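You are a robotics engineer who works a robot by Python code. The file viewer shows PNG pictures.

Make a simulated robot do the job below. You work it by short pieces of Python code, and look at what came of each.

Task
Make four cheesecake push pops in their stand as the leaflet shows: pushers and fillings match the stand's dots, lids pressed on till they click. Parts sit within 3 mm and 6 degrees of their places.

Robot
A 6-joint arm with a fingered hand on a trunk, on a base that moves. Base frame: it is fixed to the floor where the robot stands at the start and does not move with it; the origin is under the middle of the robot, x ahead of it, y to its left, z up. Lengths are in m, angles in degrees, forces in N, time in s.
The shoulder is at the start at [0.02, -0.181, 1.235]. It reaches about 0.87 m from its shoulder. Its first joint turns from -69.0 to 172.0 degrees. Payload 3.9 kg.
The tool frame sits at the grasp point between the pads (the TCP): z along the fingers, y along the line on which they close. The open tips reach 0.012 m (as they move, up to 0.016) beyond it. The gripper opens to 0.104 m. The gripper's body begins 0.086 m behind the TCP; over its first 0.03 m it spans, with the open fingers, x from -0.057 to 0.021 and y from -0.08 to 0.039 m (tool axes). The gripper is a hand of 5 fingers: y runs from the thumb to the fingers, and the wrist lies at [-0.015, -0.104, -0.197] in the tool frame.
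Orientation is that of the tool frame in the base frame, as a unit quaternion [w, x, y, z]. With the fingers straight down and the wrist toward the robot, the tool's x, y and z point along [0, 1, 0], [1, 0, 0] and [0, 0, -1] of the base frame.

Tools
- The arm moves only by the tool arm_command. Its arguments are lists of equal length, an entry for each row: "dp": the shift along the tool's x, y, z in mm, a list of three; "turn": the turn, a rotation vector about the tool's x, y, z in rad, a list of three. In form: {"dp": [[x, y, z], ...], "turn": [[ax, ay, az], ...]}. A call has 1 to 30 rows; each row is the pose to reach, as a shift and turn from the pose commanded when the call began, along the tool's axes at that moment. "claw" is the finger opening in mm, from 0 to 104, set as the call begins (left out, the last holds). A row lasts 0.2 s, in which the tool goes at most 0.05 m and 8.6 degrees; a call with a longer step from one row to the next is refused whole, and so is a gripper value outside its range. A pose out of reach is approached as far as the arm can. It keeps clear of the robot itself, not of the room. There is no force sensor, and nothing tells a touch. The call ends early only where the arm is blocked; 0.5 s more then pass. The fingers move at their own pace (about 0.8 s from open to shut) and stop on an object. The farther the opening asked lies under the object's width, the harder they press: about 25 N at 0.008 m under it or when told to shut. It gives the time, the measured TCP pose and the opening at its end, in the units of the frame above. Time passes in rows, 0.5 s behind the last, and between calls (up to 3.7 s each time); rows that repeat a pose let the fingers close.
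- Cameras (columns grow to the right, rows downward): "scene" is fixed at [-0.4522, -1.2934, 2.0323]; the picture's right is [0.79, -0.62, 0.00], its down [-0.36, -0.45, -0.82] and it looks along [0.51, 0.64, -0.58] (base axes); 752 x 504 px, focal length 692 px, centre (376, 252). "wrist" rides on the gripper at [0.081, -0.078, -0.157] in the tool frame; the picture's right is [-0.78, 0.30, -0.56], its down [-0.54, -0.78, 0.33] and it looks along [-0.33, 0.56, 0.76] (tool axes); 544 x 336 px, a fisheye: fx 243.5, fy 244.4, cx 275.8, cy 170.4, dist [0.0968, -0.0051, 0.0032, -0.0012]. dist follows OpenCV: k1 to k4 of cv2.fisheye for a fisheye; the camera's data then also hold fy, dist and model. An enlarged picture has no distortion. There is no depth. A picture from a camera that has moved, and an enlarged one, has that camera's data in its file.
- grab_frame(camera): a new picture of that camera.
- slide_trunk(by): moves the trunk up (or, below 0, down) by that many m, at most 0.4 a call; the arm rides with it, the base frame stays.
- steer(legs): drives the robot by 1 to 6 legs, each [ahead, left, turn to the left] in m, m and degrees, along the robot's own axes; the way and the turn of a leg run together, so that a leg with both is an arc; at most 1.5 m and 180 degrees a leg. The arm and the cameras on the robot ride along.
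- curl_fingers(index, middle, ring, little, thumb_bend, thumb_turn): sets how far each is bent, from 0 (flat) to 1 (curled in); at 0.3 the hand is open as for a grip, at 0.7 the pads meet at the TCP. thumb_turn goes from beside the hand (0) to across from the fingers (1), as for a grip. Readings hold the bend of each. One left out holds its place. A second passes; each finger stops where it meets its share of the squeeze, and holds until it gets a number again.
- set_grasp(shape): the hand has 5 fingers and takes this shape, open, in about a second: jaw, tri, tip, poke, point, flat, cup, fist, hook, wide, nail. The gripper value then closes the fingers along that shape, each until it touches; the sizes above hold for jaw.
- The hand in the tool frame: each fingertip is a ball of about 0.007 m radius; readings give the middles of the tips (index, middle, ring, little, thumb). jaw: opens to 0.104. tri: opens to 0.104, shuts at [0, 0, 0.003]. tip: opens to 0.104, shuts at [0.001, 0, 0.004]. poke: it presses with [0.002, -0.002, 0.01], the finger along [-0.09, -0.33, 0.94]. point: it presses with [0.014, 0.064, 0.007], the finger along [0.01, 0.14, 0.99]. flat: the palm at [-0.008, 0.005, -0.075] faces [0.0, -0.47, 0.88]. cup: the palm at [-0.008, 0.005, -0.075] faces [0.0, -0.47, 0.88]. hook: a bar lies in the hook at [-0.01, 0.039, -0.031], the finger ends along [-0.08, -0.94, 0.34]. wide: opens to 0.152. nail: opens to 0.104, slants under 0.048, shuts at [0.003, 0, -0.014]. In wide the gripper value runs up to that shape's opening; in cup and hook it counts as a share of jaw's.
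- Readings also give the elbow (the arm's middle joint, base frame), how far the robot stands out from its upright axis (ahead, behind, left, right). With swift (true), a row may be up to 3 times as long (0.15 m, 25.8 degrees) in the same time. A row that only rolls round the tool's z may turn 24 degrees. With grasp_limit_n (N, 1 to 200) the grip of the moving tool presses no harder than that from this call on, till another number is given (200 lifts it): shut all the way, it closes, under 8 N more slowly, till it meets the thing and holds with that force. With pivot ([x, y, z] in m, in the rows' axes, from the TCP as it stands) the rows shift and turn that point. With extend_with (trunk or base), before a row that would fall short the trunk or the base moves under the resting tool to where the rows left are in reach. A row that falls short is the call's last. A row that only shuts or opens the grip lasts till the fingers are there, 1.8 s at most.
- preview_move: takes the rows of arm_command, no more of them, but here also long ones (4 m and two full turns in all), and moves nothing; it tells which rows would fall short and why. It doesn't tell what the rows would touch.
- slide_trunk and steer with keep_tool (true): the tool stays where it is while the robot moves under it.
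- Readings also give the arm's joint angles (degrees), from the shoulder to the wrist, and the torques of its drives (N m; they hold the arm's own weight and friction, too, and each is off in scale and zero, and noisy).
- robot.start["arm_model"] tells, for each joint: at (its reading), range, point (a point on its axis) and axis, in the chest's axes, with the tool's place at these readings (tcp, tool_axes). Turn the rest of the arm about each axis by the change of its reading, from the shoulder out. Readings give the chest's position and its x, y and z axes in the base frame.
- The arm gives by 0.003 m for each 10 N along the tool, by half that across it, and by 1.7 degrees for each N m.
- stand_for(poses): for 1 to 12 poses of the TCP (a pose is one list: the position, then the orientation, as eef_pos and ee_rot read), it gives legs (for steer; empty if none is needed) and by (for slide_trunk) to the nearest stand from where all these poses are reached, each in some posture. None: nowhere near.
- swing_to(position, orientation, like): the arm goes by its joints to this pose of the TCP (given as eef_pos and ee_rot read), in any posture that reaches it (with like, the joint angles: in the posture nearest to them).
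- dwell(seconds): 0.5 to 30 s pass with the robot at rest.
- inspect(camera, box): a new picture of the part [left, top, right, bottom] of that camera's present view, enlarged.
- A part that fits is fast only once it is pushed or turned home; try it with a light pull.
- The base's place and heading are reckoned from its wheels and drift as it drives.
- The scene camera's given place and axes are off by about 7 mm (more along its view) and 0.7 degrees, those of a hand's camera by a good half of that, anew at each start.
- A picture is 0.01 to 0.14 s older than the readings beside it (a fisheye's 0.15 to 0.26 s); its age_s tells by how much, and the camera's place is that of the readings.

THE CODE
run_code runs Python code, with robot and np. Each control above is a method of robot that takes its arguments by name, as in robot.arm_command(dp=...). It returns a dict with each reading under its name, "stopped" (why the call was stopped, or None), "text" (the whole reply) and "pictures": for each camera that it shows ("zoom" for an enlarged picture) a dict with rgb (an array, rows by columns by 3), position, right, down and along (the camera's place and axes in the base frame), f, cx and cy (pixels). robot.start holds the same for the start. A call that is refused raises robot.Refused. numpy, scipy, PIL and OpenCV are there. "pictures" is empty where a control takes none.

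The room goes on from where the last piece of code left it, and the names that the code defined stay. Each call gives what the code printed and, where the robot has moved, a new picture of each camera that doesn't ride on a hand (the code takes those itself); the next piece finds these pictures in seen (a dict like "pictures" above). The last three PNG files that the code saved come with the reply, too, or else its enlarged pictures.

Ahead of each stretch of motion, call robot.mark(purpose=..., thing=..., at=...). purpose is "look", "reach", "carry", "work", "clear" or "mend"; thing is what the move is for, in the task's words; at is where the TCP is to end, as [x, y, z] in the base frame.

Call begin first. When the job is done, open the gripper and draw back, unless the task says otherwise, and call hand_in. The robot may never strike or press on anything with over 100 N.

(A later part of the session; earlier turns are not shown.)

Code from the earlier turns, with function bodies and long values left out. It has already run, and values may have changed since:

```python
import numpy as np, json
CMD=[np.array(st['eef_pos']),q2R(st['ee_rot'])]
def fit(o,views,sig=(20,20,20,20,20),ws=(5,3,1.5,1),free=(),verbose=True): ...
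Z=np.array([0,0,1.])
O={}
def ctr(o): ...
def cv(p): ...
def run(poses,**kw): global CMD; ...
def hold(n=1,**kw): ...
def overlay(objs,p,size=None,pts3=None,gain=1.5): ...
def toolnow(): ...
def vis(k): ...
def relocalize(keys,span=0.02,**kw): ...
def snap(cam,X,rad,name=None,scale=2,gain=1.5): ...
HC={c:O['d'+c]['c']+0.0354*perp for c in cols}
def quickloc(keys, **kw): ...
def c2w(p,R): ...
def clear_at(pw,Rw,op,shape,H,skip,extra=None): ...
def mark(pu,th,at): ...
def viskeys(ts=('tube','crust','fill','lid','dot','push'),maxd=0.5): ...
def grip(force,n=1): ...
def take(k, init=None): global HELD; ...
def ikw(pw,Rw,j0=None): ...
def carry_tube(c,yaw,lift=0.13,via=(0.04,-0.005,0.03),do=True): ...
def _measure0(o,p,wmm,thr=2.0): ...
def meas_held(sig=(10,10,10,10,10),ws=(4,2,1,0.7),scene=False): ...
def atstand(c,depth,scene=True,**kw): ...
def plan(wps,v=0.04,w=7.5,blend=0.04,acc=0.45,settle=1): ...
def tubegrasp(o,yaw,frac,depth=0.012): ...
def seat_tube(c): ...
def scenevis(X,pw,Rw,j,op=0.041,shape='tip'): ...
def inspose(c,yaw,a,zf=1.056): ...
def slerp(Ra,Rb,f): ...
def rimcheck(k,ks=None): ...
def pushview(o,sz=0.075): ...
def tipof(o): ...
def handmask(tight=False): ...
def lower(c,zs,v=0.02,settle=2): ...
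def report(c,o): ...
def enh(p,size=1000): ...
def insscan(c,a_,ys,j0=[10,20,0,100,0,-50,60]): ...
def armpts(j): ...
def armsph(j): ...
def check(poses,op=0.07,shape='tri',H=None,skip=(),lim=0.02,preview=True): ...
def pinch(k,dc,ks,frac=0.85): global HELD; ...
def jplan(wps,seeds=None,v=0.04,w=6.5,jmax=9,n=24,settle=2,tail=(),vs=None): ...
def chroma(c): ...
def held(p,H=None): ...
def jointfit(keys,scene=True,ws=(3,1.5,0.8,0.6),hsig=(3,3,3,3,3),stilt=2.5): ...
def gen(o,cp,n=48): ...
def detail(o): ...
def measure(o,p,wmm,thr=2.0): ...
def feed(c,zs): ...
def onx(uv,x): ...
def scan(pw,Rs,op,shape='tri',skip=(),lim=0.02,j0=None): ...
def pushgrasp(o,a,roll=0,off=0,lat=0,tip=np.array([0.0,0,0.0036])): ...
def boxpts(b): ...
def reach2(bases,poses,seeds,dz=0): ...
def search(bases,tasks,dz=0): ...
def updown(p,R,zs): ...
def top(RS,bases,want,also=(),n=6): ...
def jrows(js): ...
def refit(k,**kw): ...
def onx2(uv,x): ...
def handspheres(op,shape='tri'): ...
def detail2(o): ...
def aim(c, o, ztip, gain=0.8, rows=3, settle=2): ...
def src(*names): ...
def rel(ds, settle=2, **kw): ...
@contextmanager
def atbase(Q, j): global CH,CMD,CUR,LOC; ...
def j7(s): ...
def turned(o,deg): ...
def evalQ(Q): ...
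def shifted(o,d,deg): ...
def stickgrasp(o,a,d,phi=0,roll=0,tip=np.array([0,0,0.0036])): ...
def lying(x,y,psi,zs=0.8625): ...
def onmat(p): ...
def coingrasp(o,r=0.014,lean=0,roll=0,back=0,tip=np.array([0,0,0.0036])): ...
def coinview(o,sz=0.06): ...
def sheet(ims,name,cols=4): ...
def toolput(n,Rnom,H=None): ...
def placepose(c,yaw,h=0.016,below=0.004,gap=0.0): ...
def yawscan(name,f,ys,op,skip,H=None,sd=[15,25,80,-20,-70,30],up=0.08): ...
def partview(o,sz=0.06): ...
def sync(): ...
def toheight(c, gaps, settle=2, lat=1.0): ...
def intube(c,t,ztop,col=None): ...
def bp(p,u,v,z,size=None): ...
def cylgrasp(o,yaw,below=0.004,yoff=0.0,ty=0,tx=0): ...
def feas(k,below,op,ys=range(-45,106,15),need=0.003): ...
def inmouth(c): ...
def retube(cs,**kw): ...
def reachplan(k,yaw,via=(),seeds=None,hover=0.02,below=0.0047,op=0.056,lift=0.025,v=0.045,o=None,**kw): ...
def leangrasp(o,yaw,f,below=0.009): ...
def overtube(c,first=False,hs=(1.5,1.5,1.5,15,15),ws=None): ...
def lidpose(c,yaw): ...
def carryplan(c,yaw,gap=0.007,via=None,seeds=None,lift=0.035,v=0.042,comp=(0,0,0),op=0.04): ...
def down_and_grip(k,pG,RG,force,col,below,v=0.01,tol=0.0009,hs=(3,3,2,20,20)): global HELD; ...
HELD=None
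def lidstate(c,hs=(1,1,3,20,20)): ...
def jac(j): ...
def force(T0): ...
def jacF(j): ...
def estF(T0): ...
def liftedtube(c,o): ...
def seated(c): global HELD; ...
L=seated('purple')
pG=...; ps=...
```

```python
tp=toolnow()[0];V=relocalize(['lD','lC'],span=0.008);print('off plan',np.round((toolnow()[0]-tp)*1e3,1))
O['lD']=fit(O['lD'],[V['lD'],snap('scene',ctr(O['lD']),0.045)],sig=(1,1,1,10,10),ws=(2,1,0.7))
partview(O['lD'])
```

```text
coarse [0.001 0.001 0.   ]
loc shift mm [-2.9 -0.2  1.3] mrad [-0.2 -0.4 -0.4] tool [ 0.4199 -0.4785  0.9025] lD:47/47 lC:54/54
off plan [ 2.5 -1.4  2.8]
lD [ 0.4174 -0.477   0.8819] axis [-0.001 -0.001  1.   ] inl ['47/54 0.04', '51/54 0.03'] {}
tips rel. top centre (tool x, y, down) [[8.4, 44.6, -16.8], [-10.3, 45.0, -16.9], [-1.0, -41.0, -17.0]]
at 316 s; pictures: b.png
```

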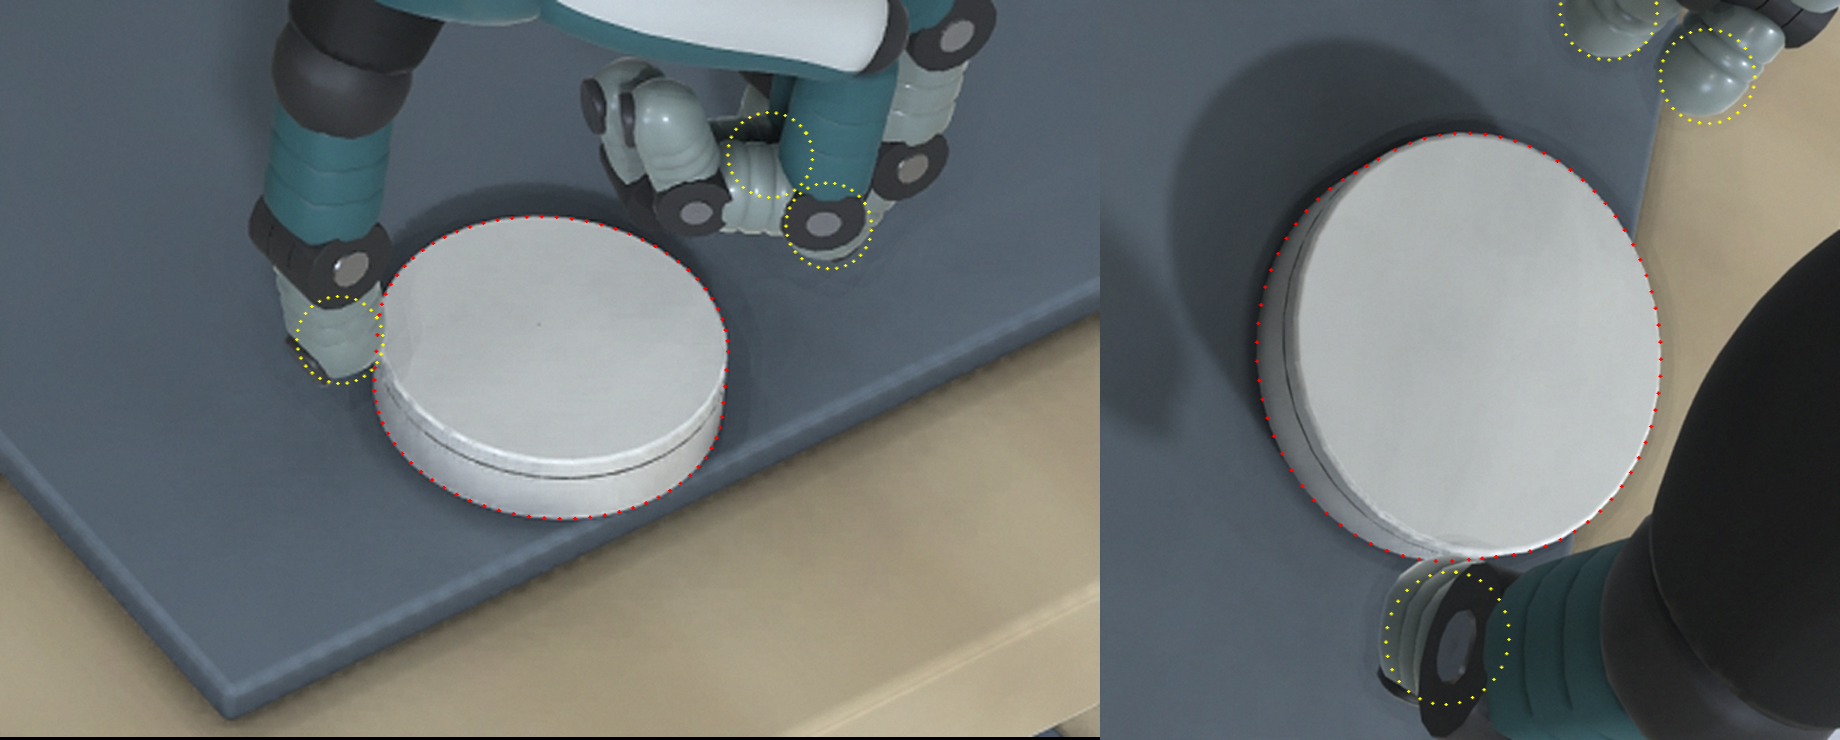

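```python
pG,RG=cylgrasp(O['lD'],-15,0.004)
o=down_and_grip('lD',pG,RG,12,None,0.004)
```

```text
t 317.5 tcp [ 0.4244 -0.4691  0.8812] err mm [-1.3 -0.  -0.1] deg [-0.24  0.03  0.62] open 0.0691 J [7.9, 52.9, 0.0, 56.9, 41.8, -41.9, 19.6] stopped None
loc shift mm [ 0.6  1.1 -0.3] mrad [ 0.2 -0.   0.1] tool [ 0.4182 -0.4748  0.8823] lD:35/35
  off plan mm [0.77 2.26 0.63] deg [ 0.18 -0.21 -0.16]
left to go mm [-0.8 -2.3 -0.6]
t 318.4 tcp [ 0.4245 -0.4696  0.8809] err mm [-0.8  1.1  0.2] deg [-0.24  0.03  0.53] open 0.0538 J [8.1, 53.0, 0.0, 56.5, 42.1, -41.7, 19.2] stopped None
held [ 0.4176 -0.4771  0.8821] axis [-0.004 -0.002  1.   ] inl ['25/54 0.09', '43/54 0.05'] {}
held in tool [-0.74  0.02 -0.38] [-0.0025  0.0021 -1.    ]
tips rel. top centre (tool x, y, down) [[9.5, 32.8, 4.3], [-8.5, 33.9, 4.3], [0.9, -36.1, 2.9]]
at 318 s; pictures: scene, b.png
```

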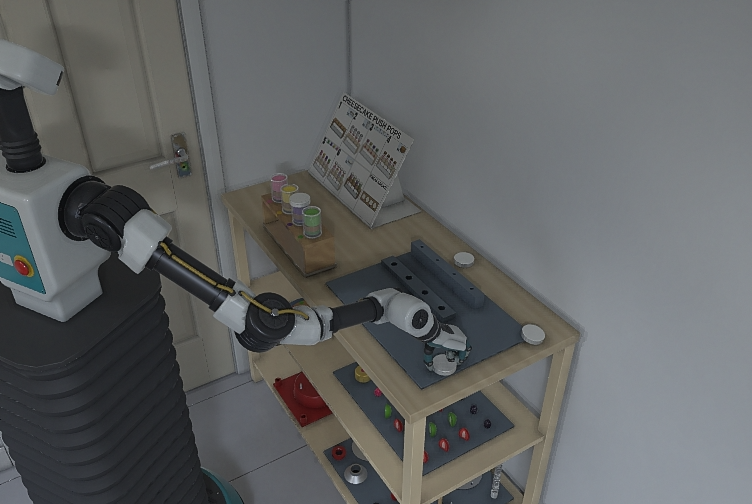

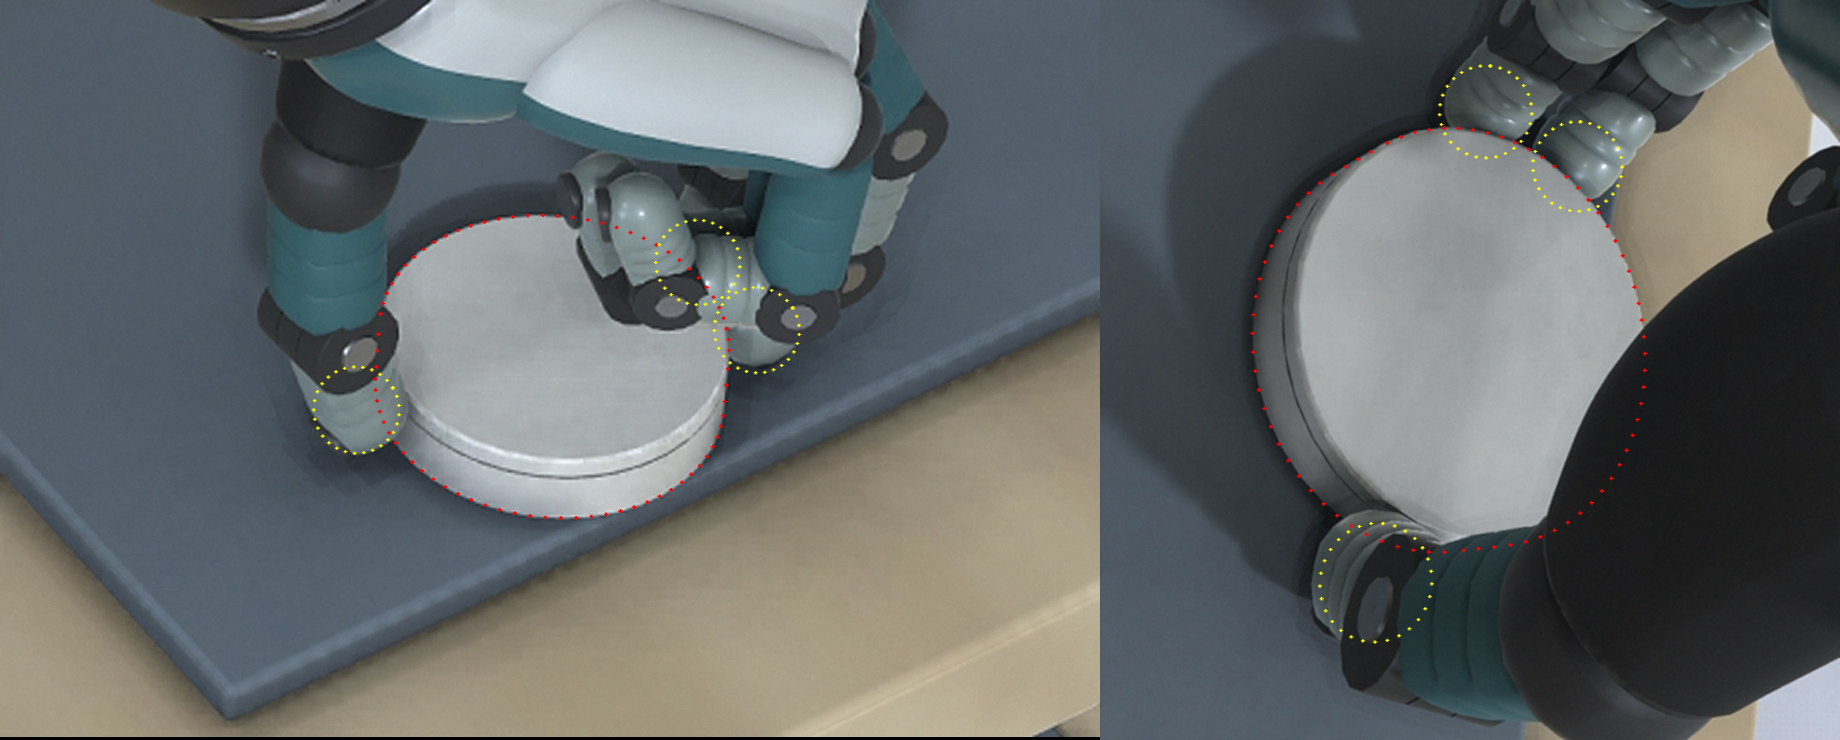

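```python
ps,pI,RI=carryplan('green',12,gap=0.005,via=[([0.47,-0.27,0.995],0.2),([0.45,-0.04,1.08],0.75)],comp=(0.0025,0.0015,0.003),op=0.058)
mark('carry','lid',pI);r=run(ps)
o,d=overtube('green',True,hs=(2,2,2,20,20),ws=(3,2,1.2,0.9))
```

```text
rows 22 ik err 0.0 margin 19 max step [4. 5. 4. 5. 5. 3.] end [ 39.  -4.  85. -12. -88.  11.]
  near: {'Tpurple': '19mm held r19', 'Tgreen': '8mm held r19', 'Lpurple': '14mm held r19'}
   every row is in reach
t 323.6 tcp [0.4173 0.0659 1.0565] err mm [-3.4  1.8 -3.4] deg [-0.13  0.14  0.42] open 0.0495 J [38.3, -4.0, 0.0, 86.0, -11.8, -88.1, 10.5] stopped None
coarse [-0.003 -0.001  0.   ]
loc shift mm [ 1.3  0.5 -0.3] mrad [-0.3  0.8  1.1] tool [0.4196 0.0597 1.0578] dpink:24/24 dyellow:24/24 dpurple:24/24 dgreen:24/24 Tpink:72/80 Tyellow:75/87 Tpurple:26/31 Tgreen:31/44 Lpurple:54/54
  off plan mm [-0.02  0.01 -0.01] deg [ 0.   -0.01 -0.01]
joint: tool [0.4196 0.0597 1.0577] dpink:24/24(0.09) dyellow:24/24(0.03) dpurple:24/24(0.04) dgreen:24/24(0.20) Tpink:73/80(0.04) Tyellow:74/86(0.05) Tpurple:26/29(0.20) Tgreen:32/47(0.09) Lpurple:54/54(0.04) held:25/25(0.05) held:38/43(0.03)
  held in tool [-1.18  0.61  1.17] [-0.0253 -0.0056 -0.9997] world axis [ 0.002  -0.0223  0.9997]
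bottom - rim top (mm) [0.75 2.74 3.3 ] tilt deg [ 0.1 -1.3]
at 324 s; pictures: scene, b.png
```

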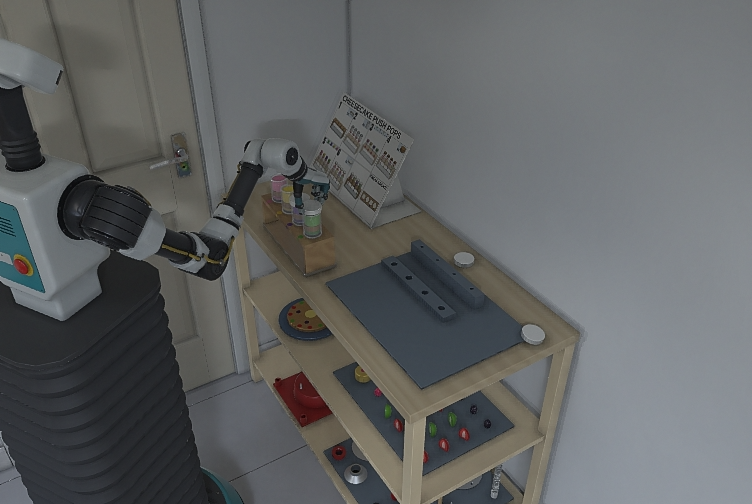

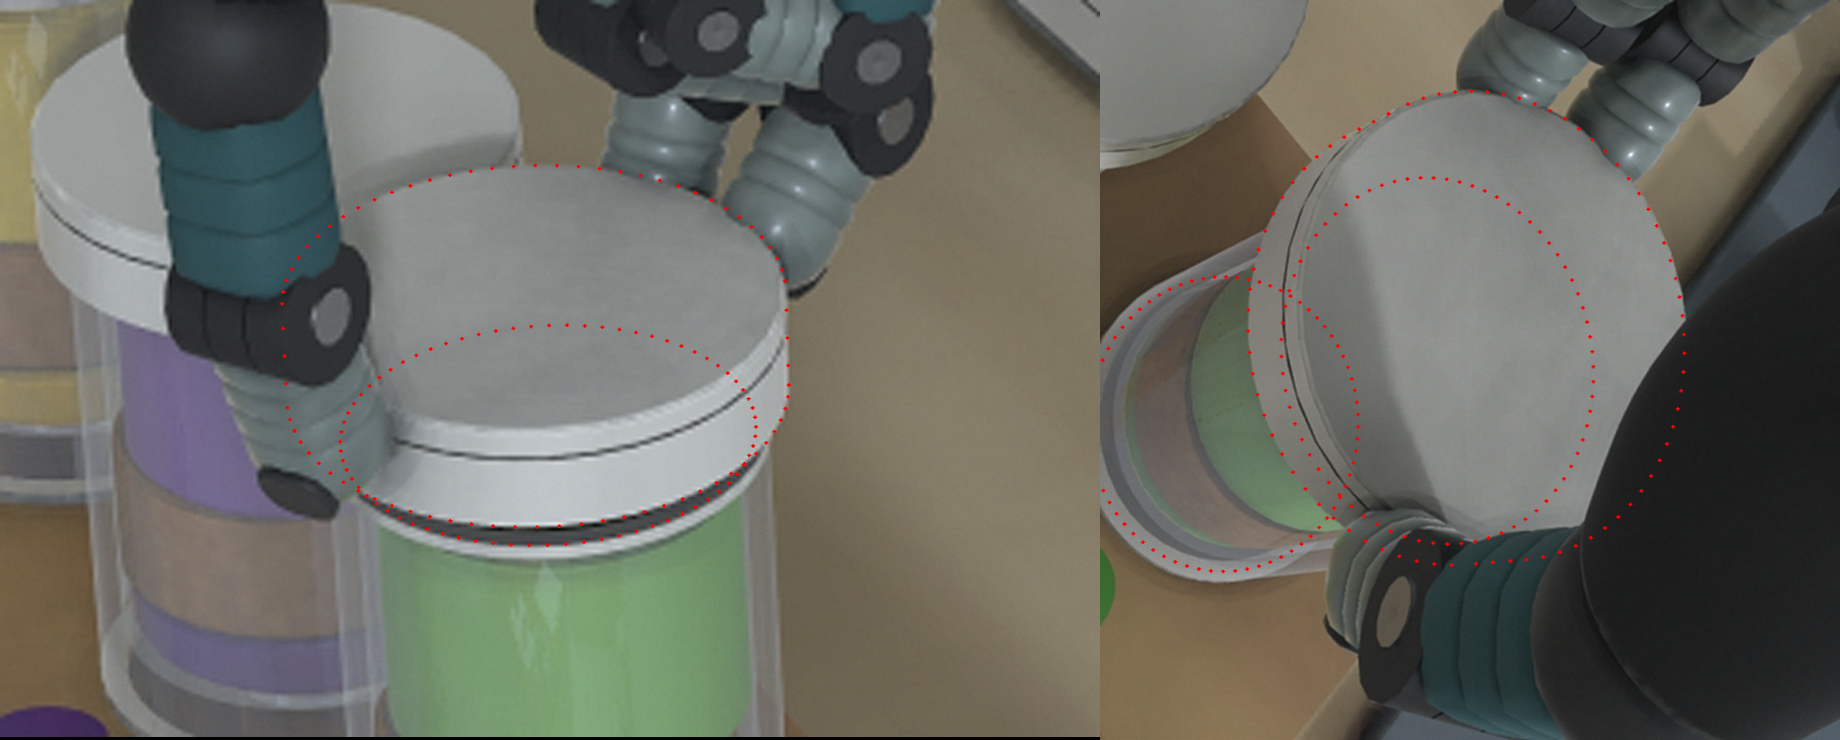

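```python
r=toheight('green',[0.0018],lat=0.85)
o,d=overtube('green',hs=(1,1,1,10,10),ws=(2,1.2,0.9))
```

```text
t 324.3 tcp [0.4146 0.0634 1.0554] err mm [-5.4  1.3 -2.9] deg [-0.41  0.34  0.51] open 0.0495 J [38.1, -4.3, 0.0, 85.8, -13.1, -88.2, 9.8] stopped None
  off plan mm [-1.28 -1.97 -0.29] deg [-0.06  0.04  0.  ]
joint: tool [0.4176 0.0557 1.056 ] dpink:24/24(0.07) dyellow:24/24(0.04) dpurple:24/24(0.02) dgreen:24/24(0.16) Tpink:73/80(0.05) Tyellow:75/84(0.06) Tpurple:27/32(0.16) Tgreen:33/45(0.11) Lpurple:54/54(0.05) held:24/25(0.04) held:42/45(0.06)
  held in tool [-1.05  0.5   0.71] [-0.0637 -0.0002 -0.998 ] world axis [ 0.0141 -0.0351  0.9993]
bottom - rim top (mm) [-1.49 -1.    2.03] tilt deg [ 0.8 -2. ]
at 324 s; pictures: scene, b.png
```

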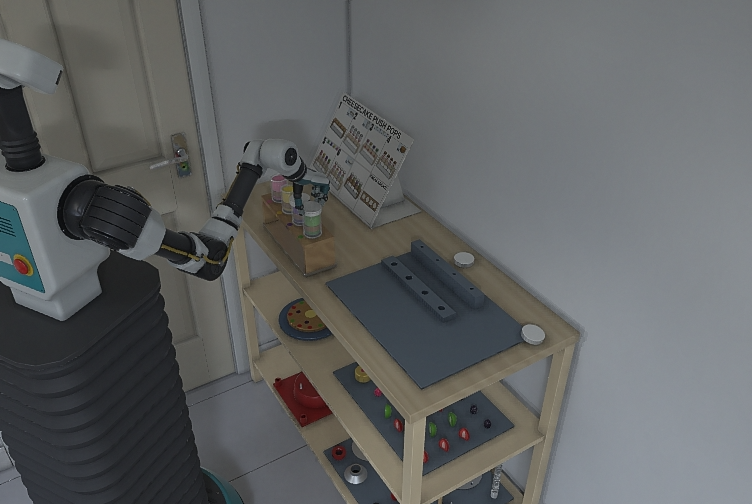

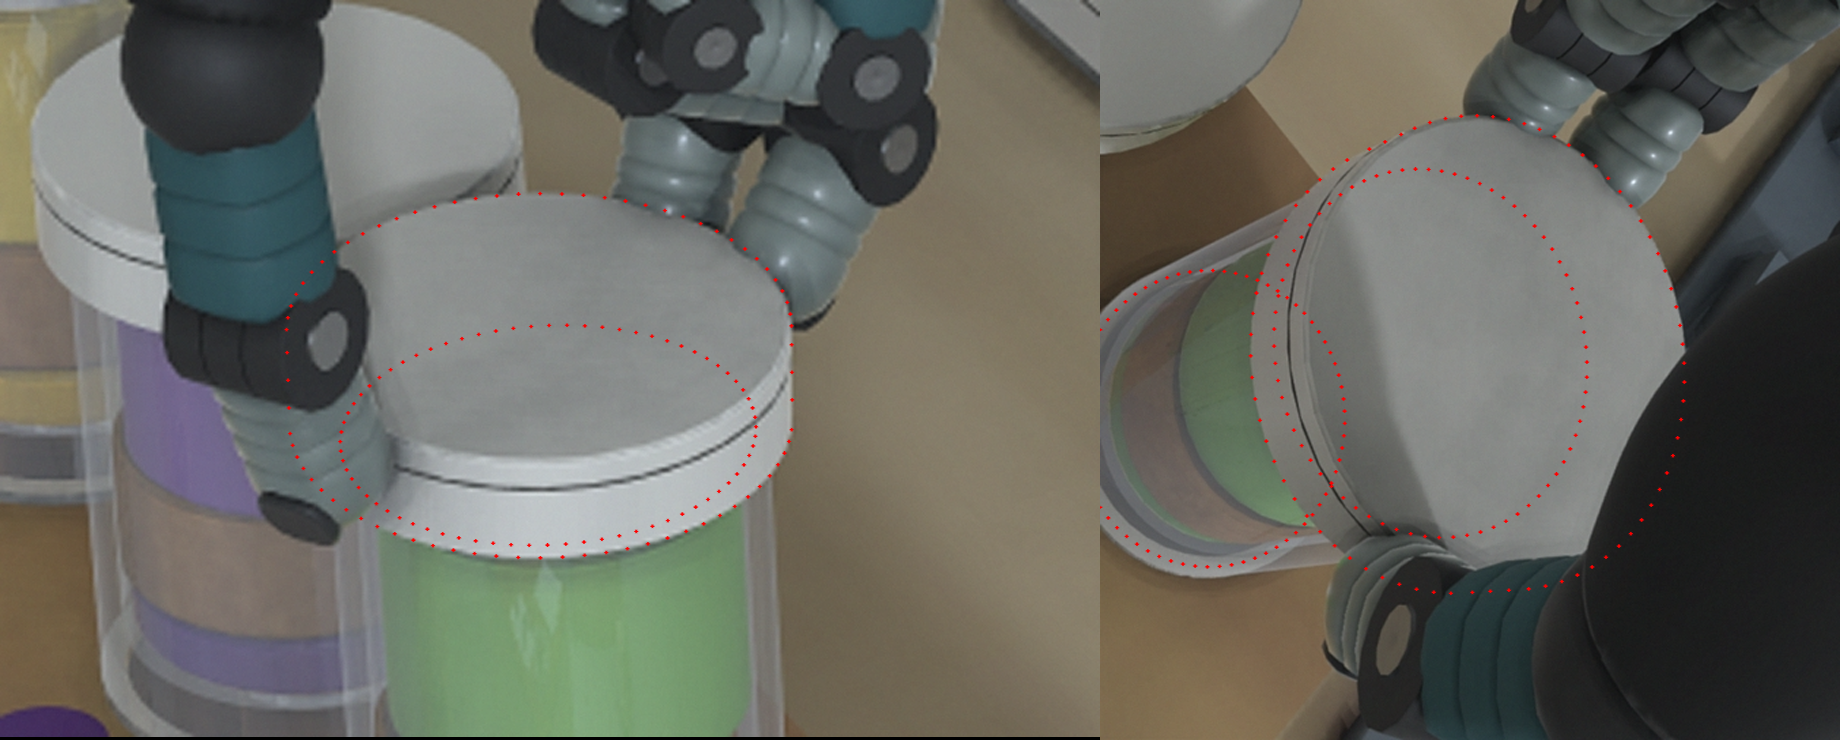

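```python
print(np.round(np.array(CUR['fingertips'])[[0,1,4]]*1000,1).tolist())
for i in range(2): o,d=overtube('green',hs=(3,3,3,40,40),ws=(2,1.2,0.8,0.6))
X=o['c']-[0,0,0.008];sheet([enh(snap('scene',X,0.036),1100),enh(snap('wrist',X,0.04),740)],'c.png',2)
```

```text
[[8.4, 32.5, 3.9], [-9.2, 33.4, 3.4], [1.0, -34.7, 3.8]]
  off plan mm [ 0.03  0.03 -0.03] deg [-0.   -0.01  0.  ]
joint: tool [0.4176 0.0557 1.0559] dpink:24/24(0.08) dyellow:24/24(0.02) dpurple:24/24(0.03) dgreen:24/24(0.20) Tpink:72/79(0.04) Tyellow:72/83(0.04) Tpurple:25/28(0.12) Tgreen:37/41(0.09) Lpurple:54/54(0.04) held:24/24(0.03) held:43/44(0.05)
  held in tool [-1.05  0.48  0.68] [-0.0632 -0.0008 -0.998 ] world axis [ 0.0132 -0.0348  0.9993]
bottom - rim top (mm) [-1.47 -0.97  2.01] tilt deg [ 0.8 -2. ]
  off plan mm [ 0.01 -0.01 -0.  ] deg [0.   0.   0.01]
joint: tool [0.4176 0.0557 1.0559] dpink:24/24(0.08) dyellow:24/24(0.02) dpurple:24/24(0.03) dgreen:24/24(0.20) Tpink:72/79(0.04) Tyellow:73/86(0.05) Tpurple:27/28(0.12) Tgreen:36/40(0.09) Lpurple:54/54(0.04) held:24/24(0.03) held:41/43(0.06)
  held in tool [-1.04  0.47  0.66] [-0.0635 -0.0001 -0.998 ] world axis [ 0.0139 -0.0351  0.9993]
bottom - rim top (mm) [-1.5  -0.97  2.01] tilt deg [ 0.8 -2. ]
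at 324 s; pictures: b.png, c.png
```

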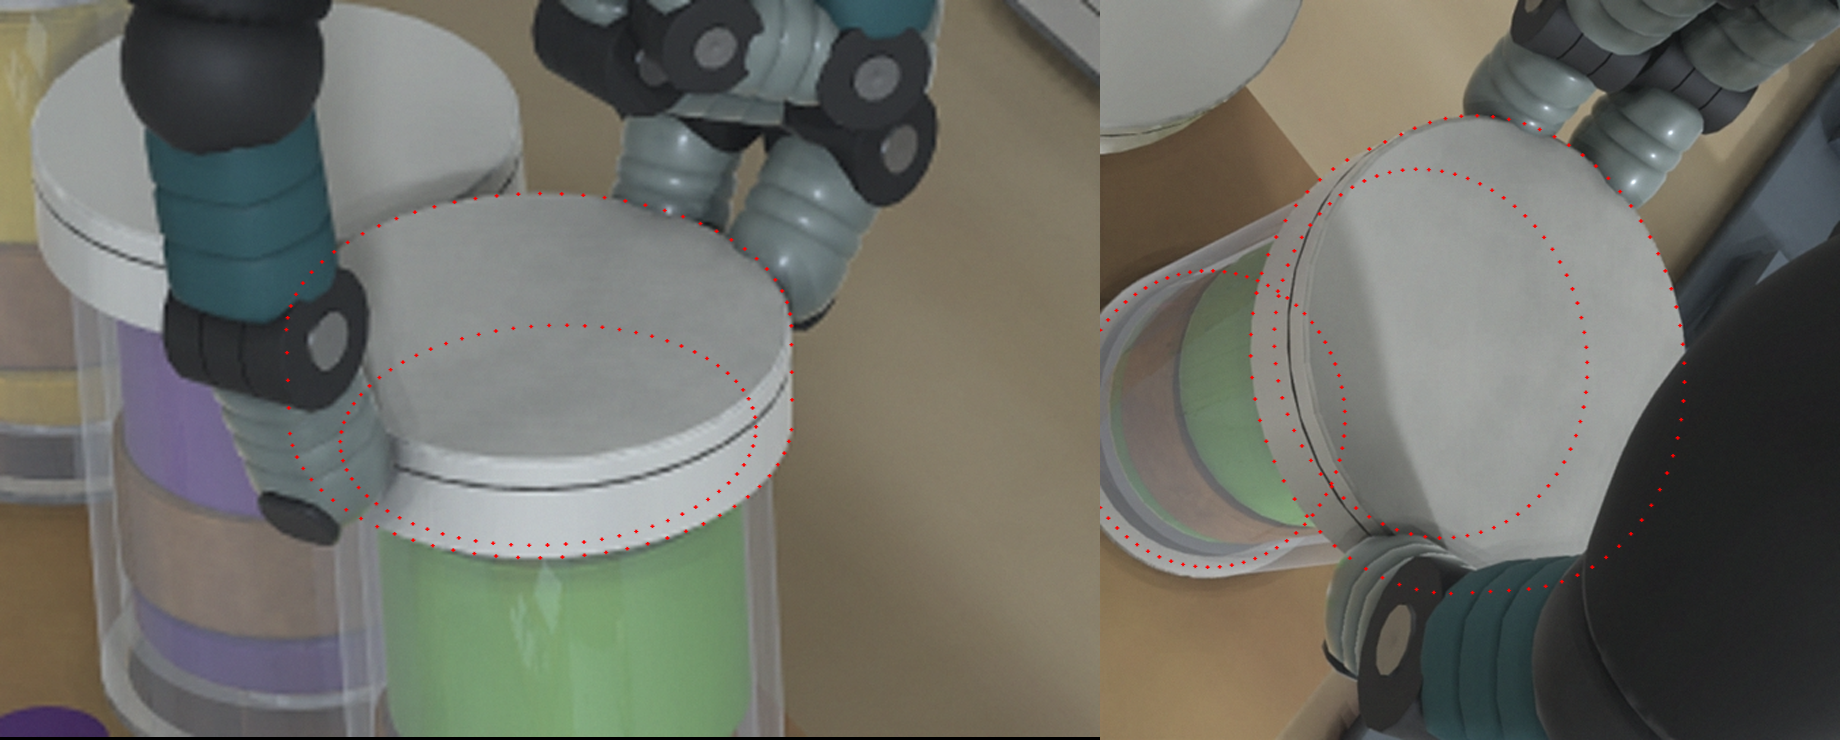

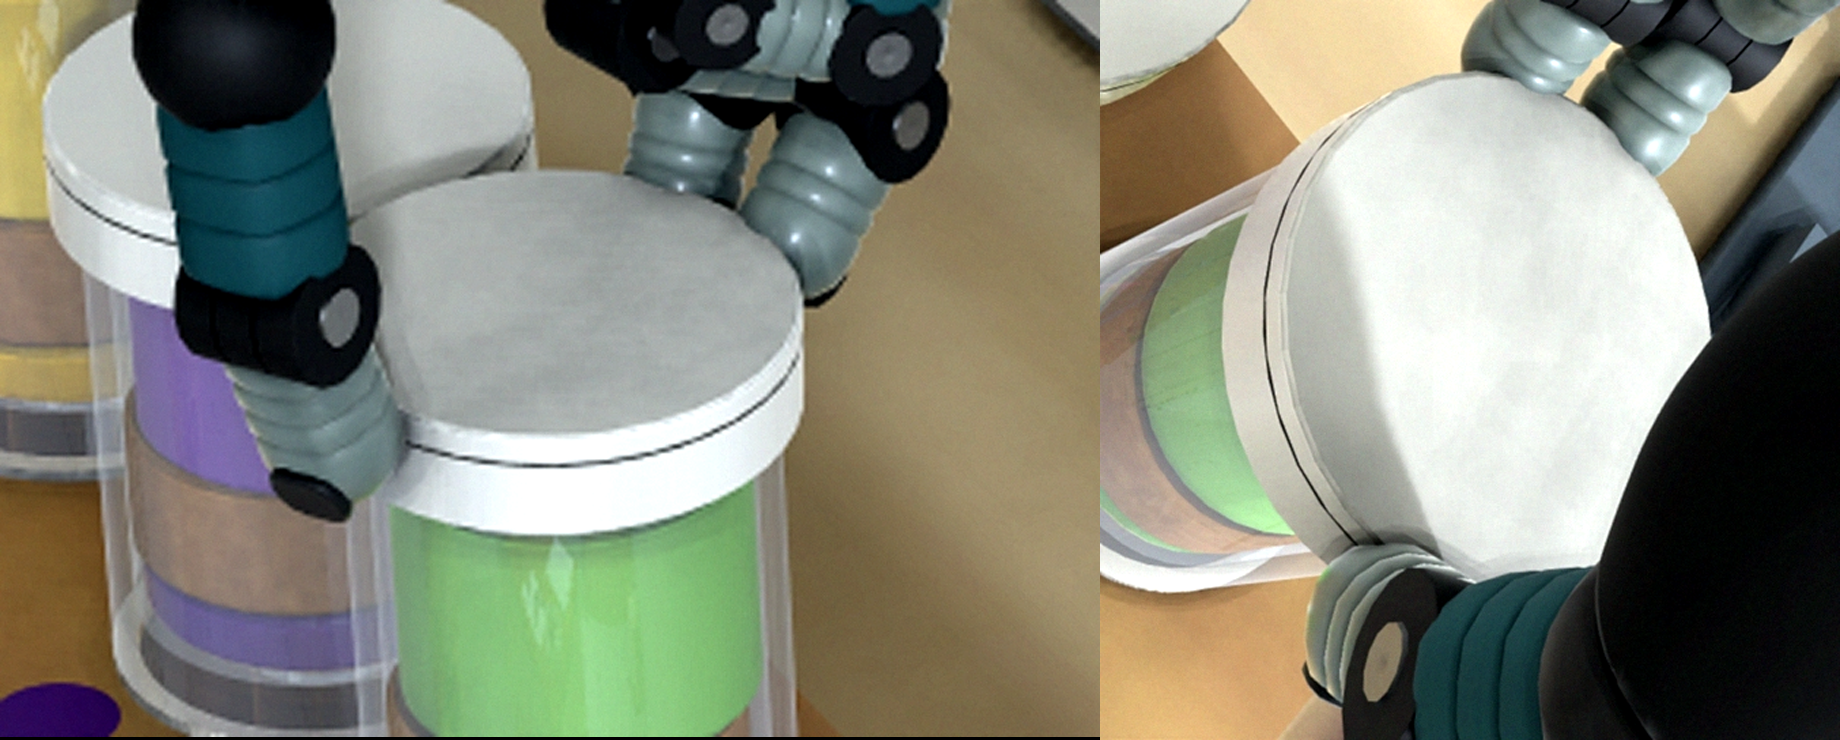

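```python
r=toheight('green',[0.0018],lat=0.7)
o,d=overtube('green',hs=(2,2,2,30,30),ws=(2,1.2,0.9))
```

```text
t 325.0 tcp [0.4154 0.0645 1.0542] err mm [-5.5  1.3 -3.9] deg [-0.68  0.34  0.44] open 0.0495 J [38.5, -5.4, 0.0, 84.5, -16.1, -87.4, 8.8] stopped None
  off plan mm [ 0.52 -0.31  0.28] deg [-0.19  0.2  -0.04]
joint: tool [0.4191 0.0565 1.056 ] dpink:24/24(0.11) dyellow:24/24(0.02) dpurple:24/24(0.03) dgreen:24/24(0.13) Tpink:77/82(0.05) Tyellow:72/83(0.09) Tpurple:27/32(0.21) Tgreen:40/52(0.16) Lpurple:54/54(0.05) held:25/25(0.07) held:38/43(0.12)
  held in tool [-0.96  0.58  0.65] [-0.0638  0.0012 -0.998 ] world axis [0.0054 0.0033 1.    ]
bottom - rim top (mm) [ 0.16 -0.55  2.1 ] tilt deg [0.3 0.2]
at 325 s; pictures: scene, b.png
```

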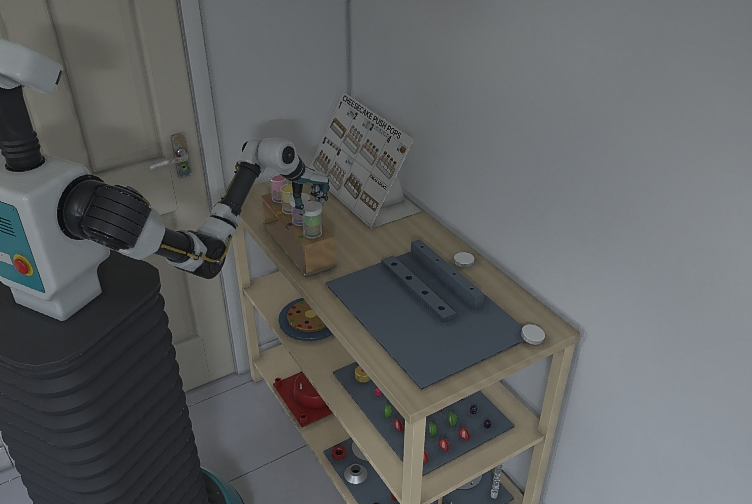

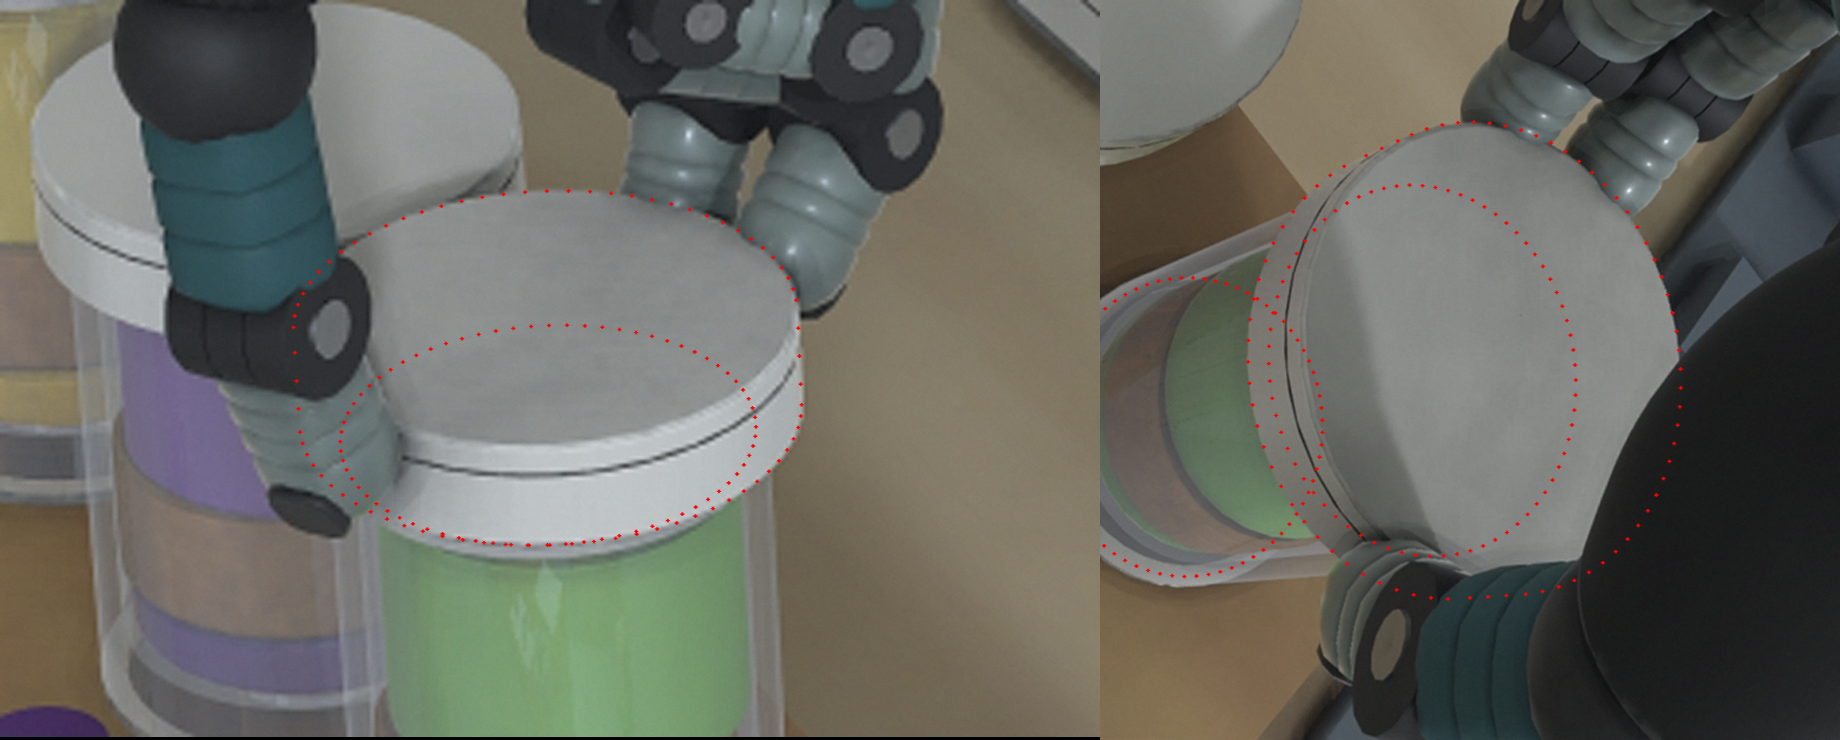

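```python
r=rel([[0,0.0002,-0.003],[0,0.0003,-0.007],[0,0.0003,-0.0105]],settle=2)
o=lidstate('green')
```

```text
t 326.2 tcp [0.4172 0.0652 1.0442] err mm [-3.7  1.7 -3.4] deg [-0.54  0.53  0.6 ] open 0.0495 J [37.7, -5.3, 0.0, 83.8, -16.1, -85.9, 9.2] stopped None
  off plan mm [0.63 0.11 0.41] deg [-0.04 -0.16  0.  ]
joint: tool [0.4198 0.057  1.0459] dpink:24/24(0.08) dyellow:24/24(0.03) dpurple:24/24(0.05) dgreen:24/24(0.22) Tpink:72/79(0.05) Tyellow:74/84(0.06) Tpurple:27/31(0.16) Lpurple:54/54(0.04) held:25/25(0.04) held:39/43(0.04)
  held in tool [-0.89  0.4   0.61] [-0.0701 -0.0005 -0.9975] world axis [ 0.0027 -0.0025  1.    ]
lid top - rim top (mm) [ 0.71 -0.07  4.62] tilt [ 0.2 -0.1]
at 326 s; pictures: scene, b.png
```

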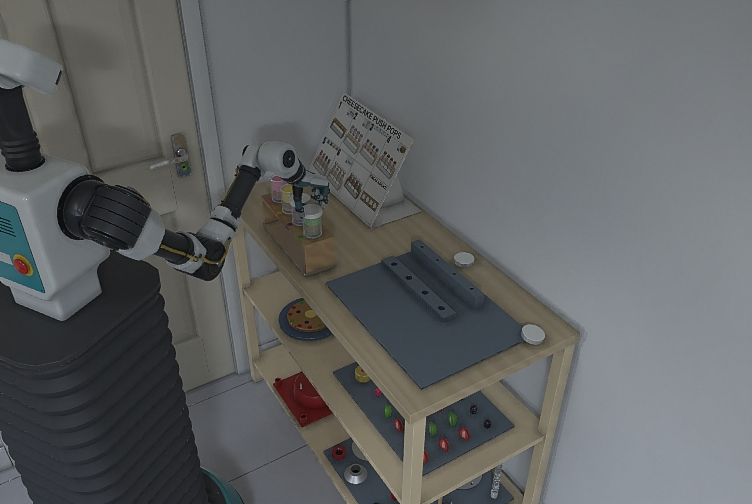

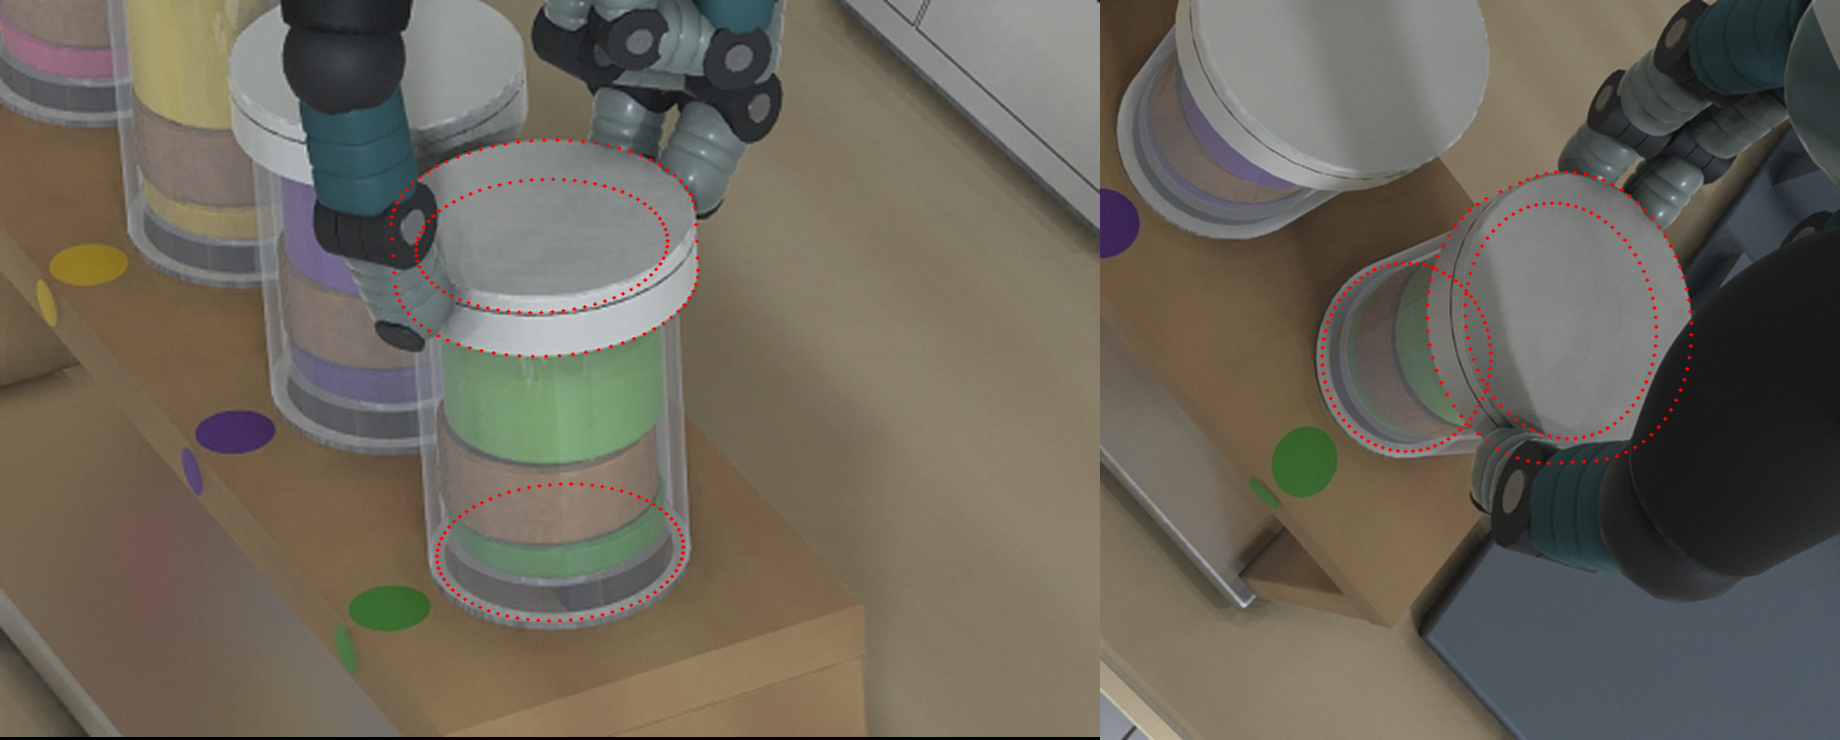

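```python
T1=np.array(CUR['joint torques'],float);e1=np.array(CUR['eef_pos'])-CMD[0]
mark('work','lid',toolnow()[0]-[0,0,0.003])
r=rel([[-0.0003,0,-0.002],[-0.0004,0,-0.004],[-0.0004,0,-0.007],[-0.0004,0,-0.010],[-0.0004,0,-0.0125]],settle=2,claw=0,grasp_limit_n=25)
print('F on hand',estF(T1),'lag mm',(np.array(CUR['eef_pos'])-CMD[0]-e1)*1e3,'tips',np.round(np.array(r['fingertips'])[[0,1,4]]*1000,1).tolist())
o=lidstate('green')
```

```text
t 327.7 tcp [0.4171 0.0651 1.0413] err mm [-3.4  1.6  6.2] deg [-0.22 -0.18  0.46] open 0.0454 J [37.1, -5.2, 0.0, 83.6, -16.0, -84.6, 9.5] stopped None
F on hand [-1.   2.5 13.2] lag mm [ 0.3    -0.0945  9.6   ] tips [[9.5, 31.5, 3.7], [-9.2, 31.6, 3.9], [0.3, -33.2, 2.5]]
  off plan mm [-0.1   0.17  9.1 ] deg [ 0.25 -0.69 -0.05]
joint: tool [0.4193 0.0571 1.0425] dpink:24/24(0.05) dyellow:24/24(0.04) dpurple:24/24(0.02) dgreen:24/24(0.18) Tpink:73/79(0.04) Tyellow:76/83(0.05) Tpurple:29/35(0.10) Lpurple:53/54(0.04) held:23/23(0.04) held:42/46(0.04)
  held in tool [-1.07  0.41 -1.53] [-0.0683  0.0102 -0.9976] world axis [ 0.001  -0.0027  1.    ]
lid top - rim top (mm) [0.22 0.07 3.41] tilt [ 0.1 -0.2]
at 328 s; pictures: scene, b.png
```

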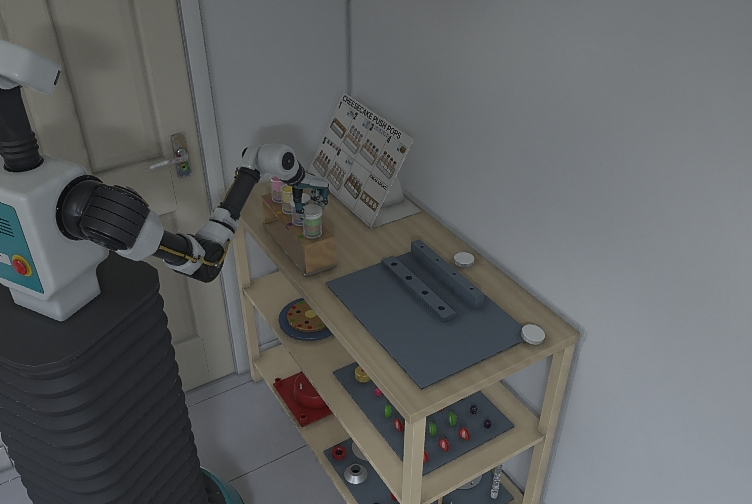

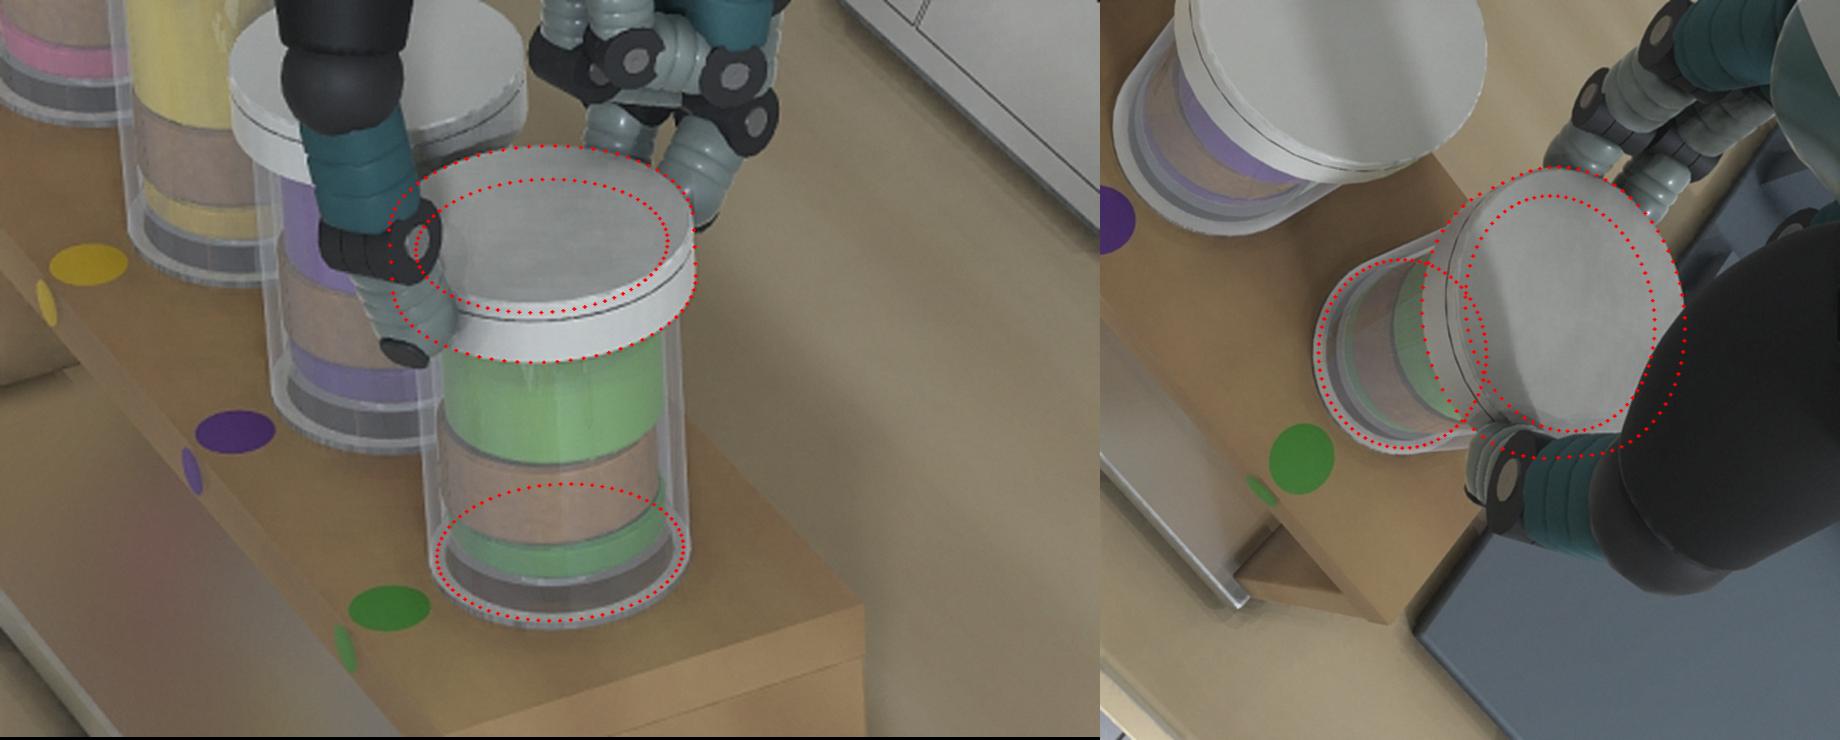

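```python
r=rel([[0,0,0.005],[0,0,0.010],[0,0,0.0125],[0,0,0.0142]],settle=2)
o=lidstate('green');T2,b=liftedtube('green',o)
```

```text
t 329.0 tcp [0.4168 0.0636 1.047 ] err mm [-3.7  0.1 -2.3] deg [-0.45  0.45  0.35] open 0.0449 J [37.8, -5.4, 0.0, 84.1, -16.2, -86.2, 9.1] stopped None
  off plan mm [ 0.26  0.27 -6.84] deg [-0.17  0.44  0.03]
joint: tool [0.4185 0.0569 1.0464] dpink:24/24(0.07) dyellow:24/24(0.05) dpurple:24/24(0.03) dgreen:24/24(0.20) Tpink:74/80(0.05) Tyellow:76/84(0.06) Tpurple:29/35(0.10) Lpurple:54/54(0.03) held:7/23(0.61) held:40/44(0.08)
  held in tool [-1.31  0.72 -1.65] [-0.0878  0.021  -0.9959] world axis [ 0.0273 -0.0152  0.9995]
lid top - rim top (mm) [-0.19 -0.34  7.42] tilt [ 1.6 -0.9]
Tgreen [0.4192 0.0561 1.0435] axis [ 0.026 -0.004  1.   ] inl ['40/96 0.08', '31/96 0.08'] {}
foot off hole mm [-1.11  0.29  4.64] (rest z 0.81) tilt [ 1.5 -0.2]
at 329 s; pictures: scene, b.png, c.png
```

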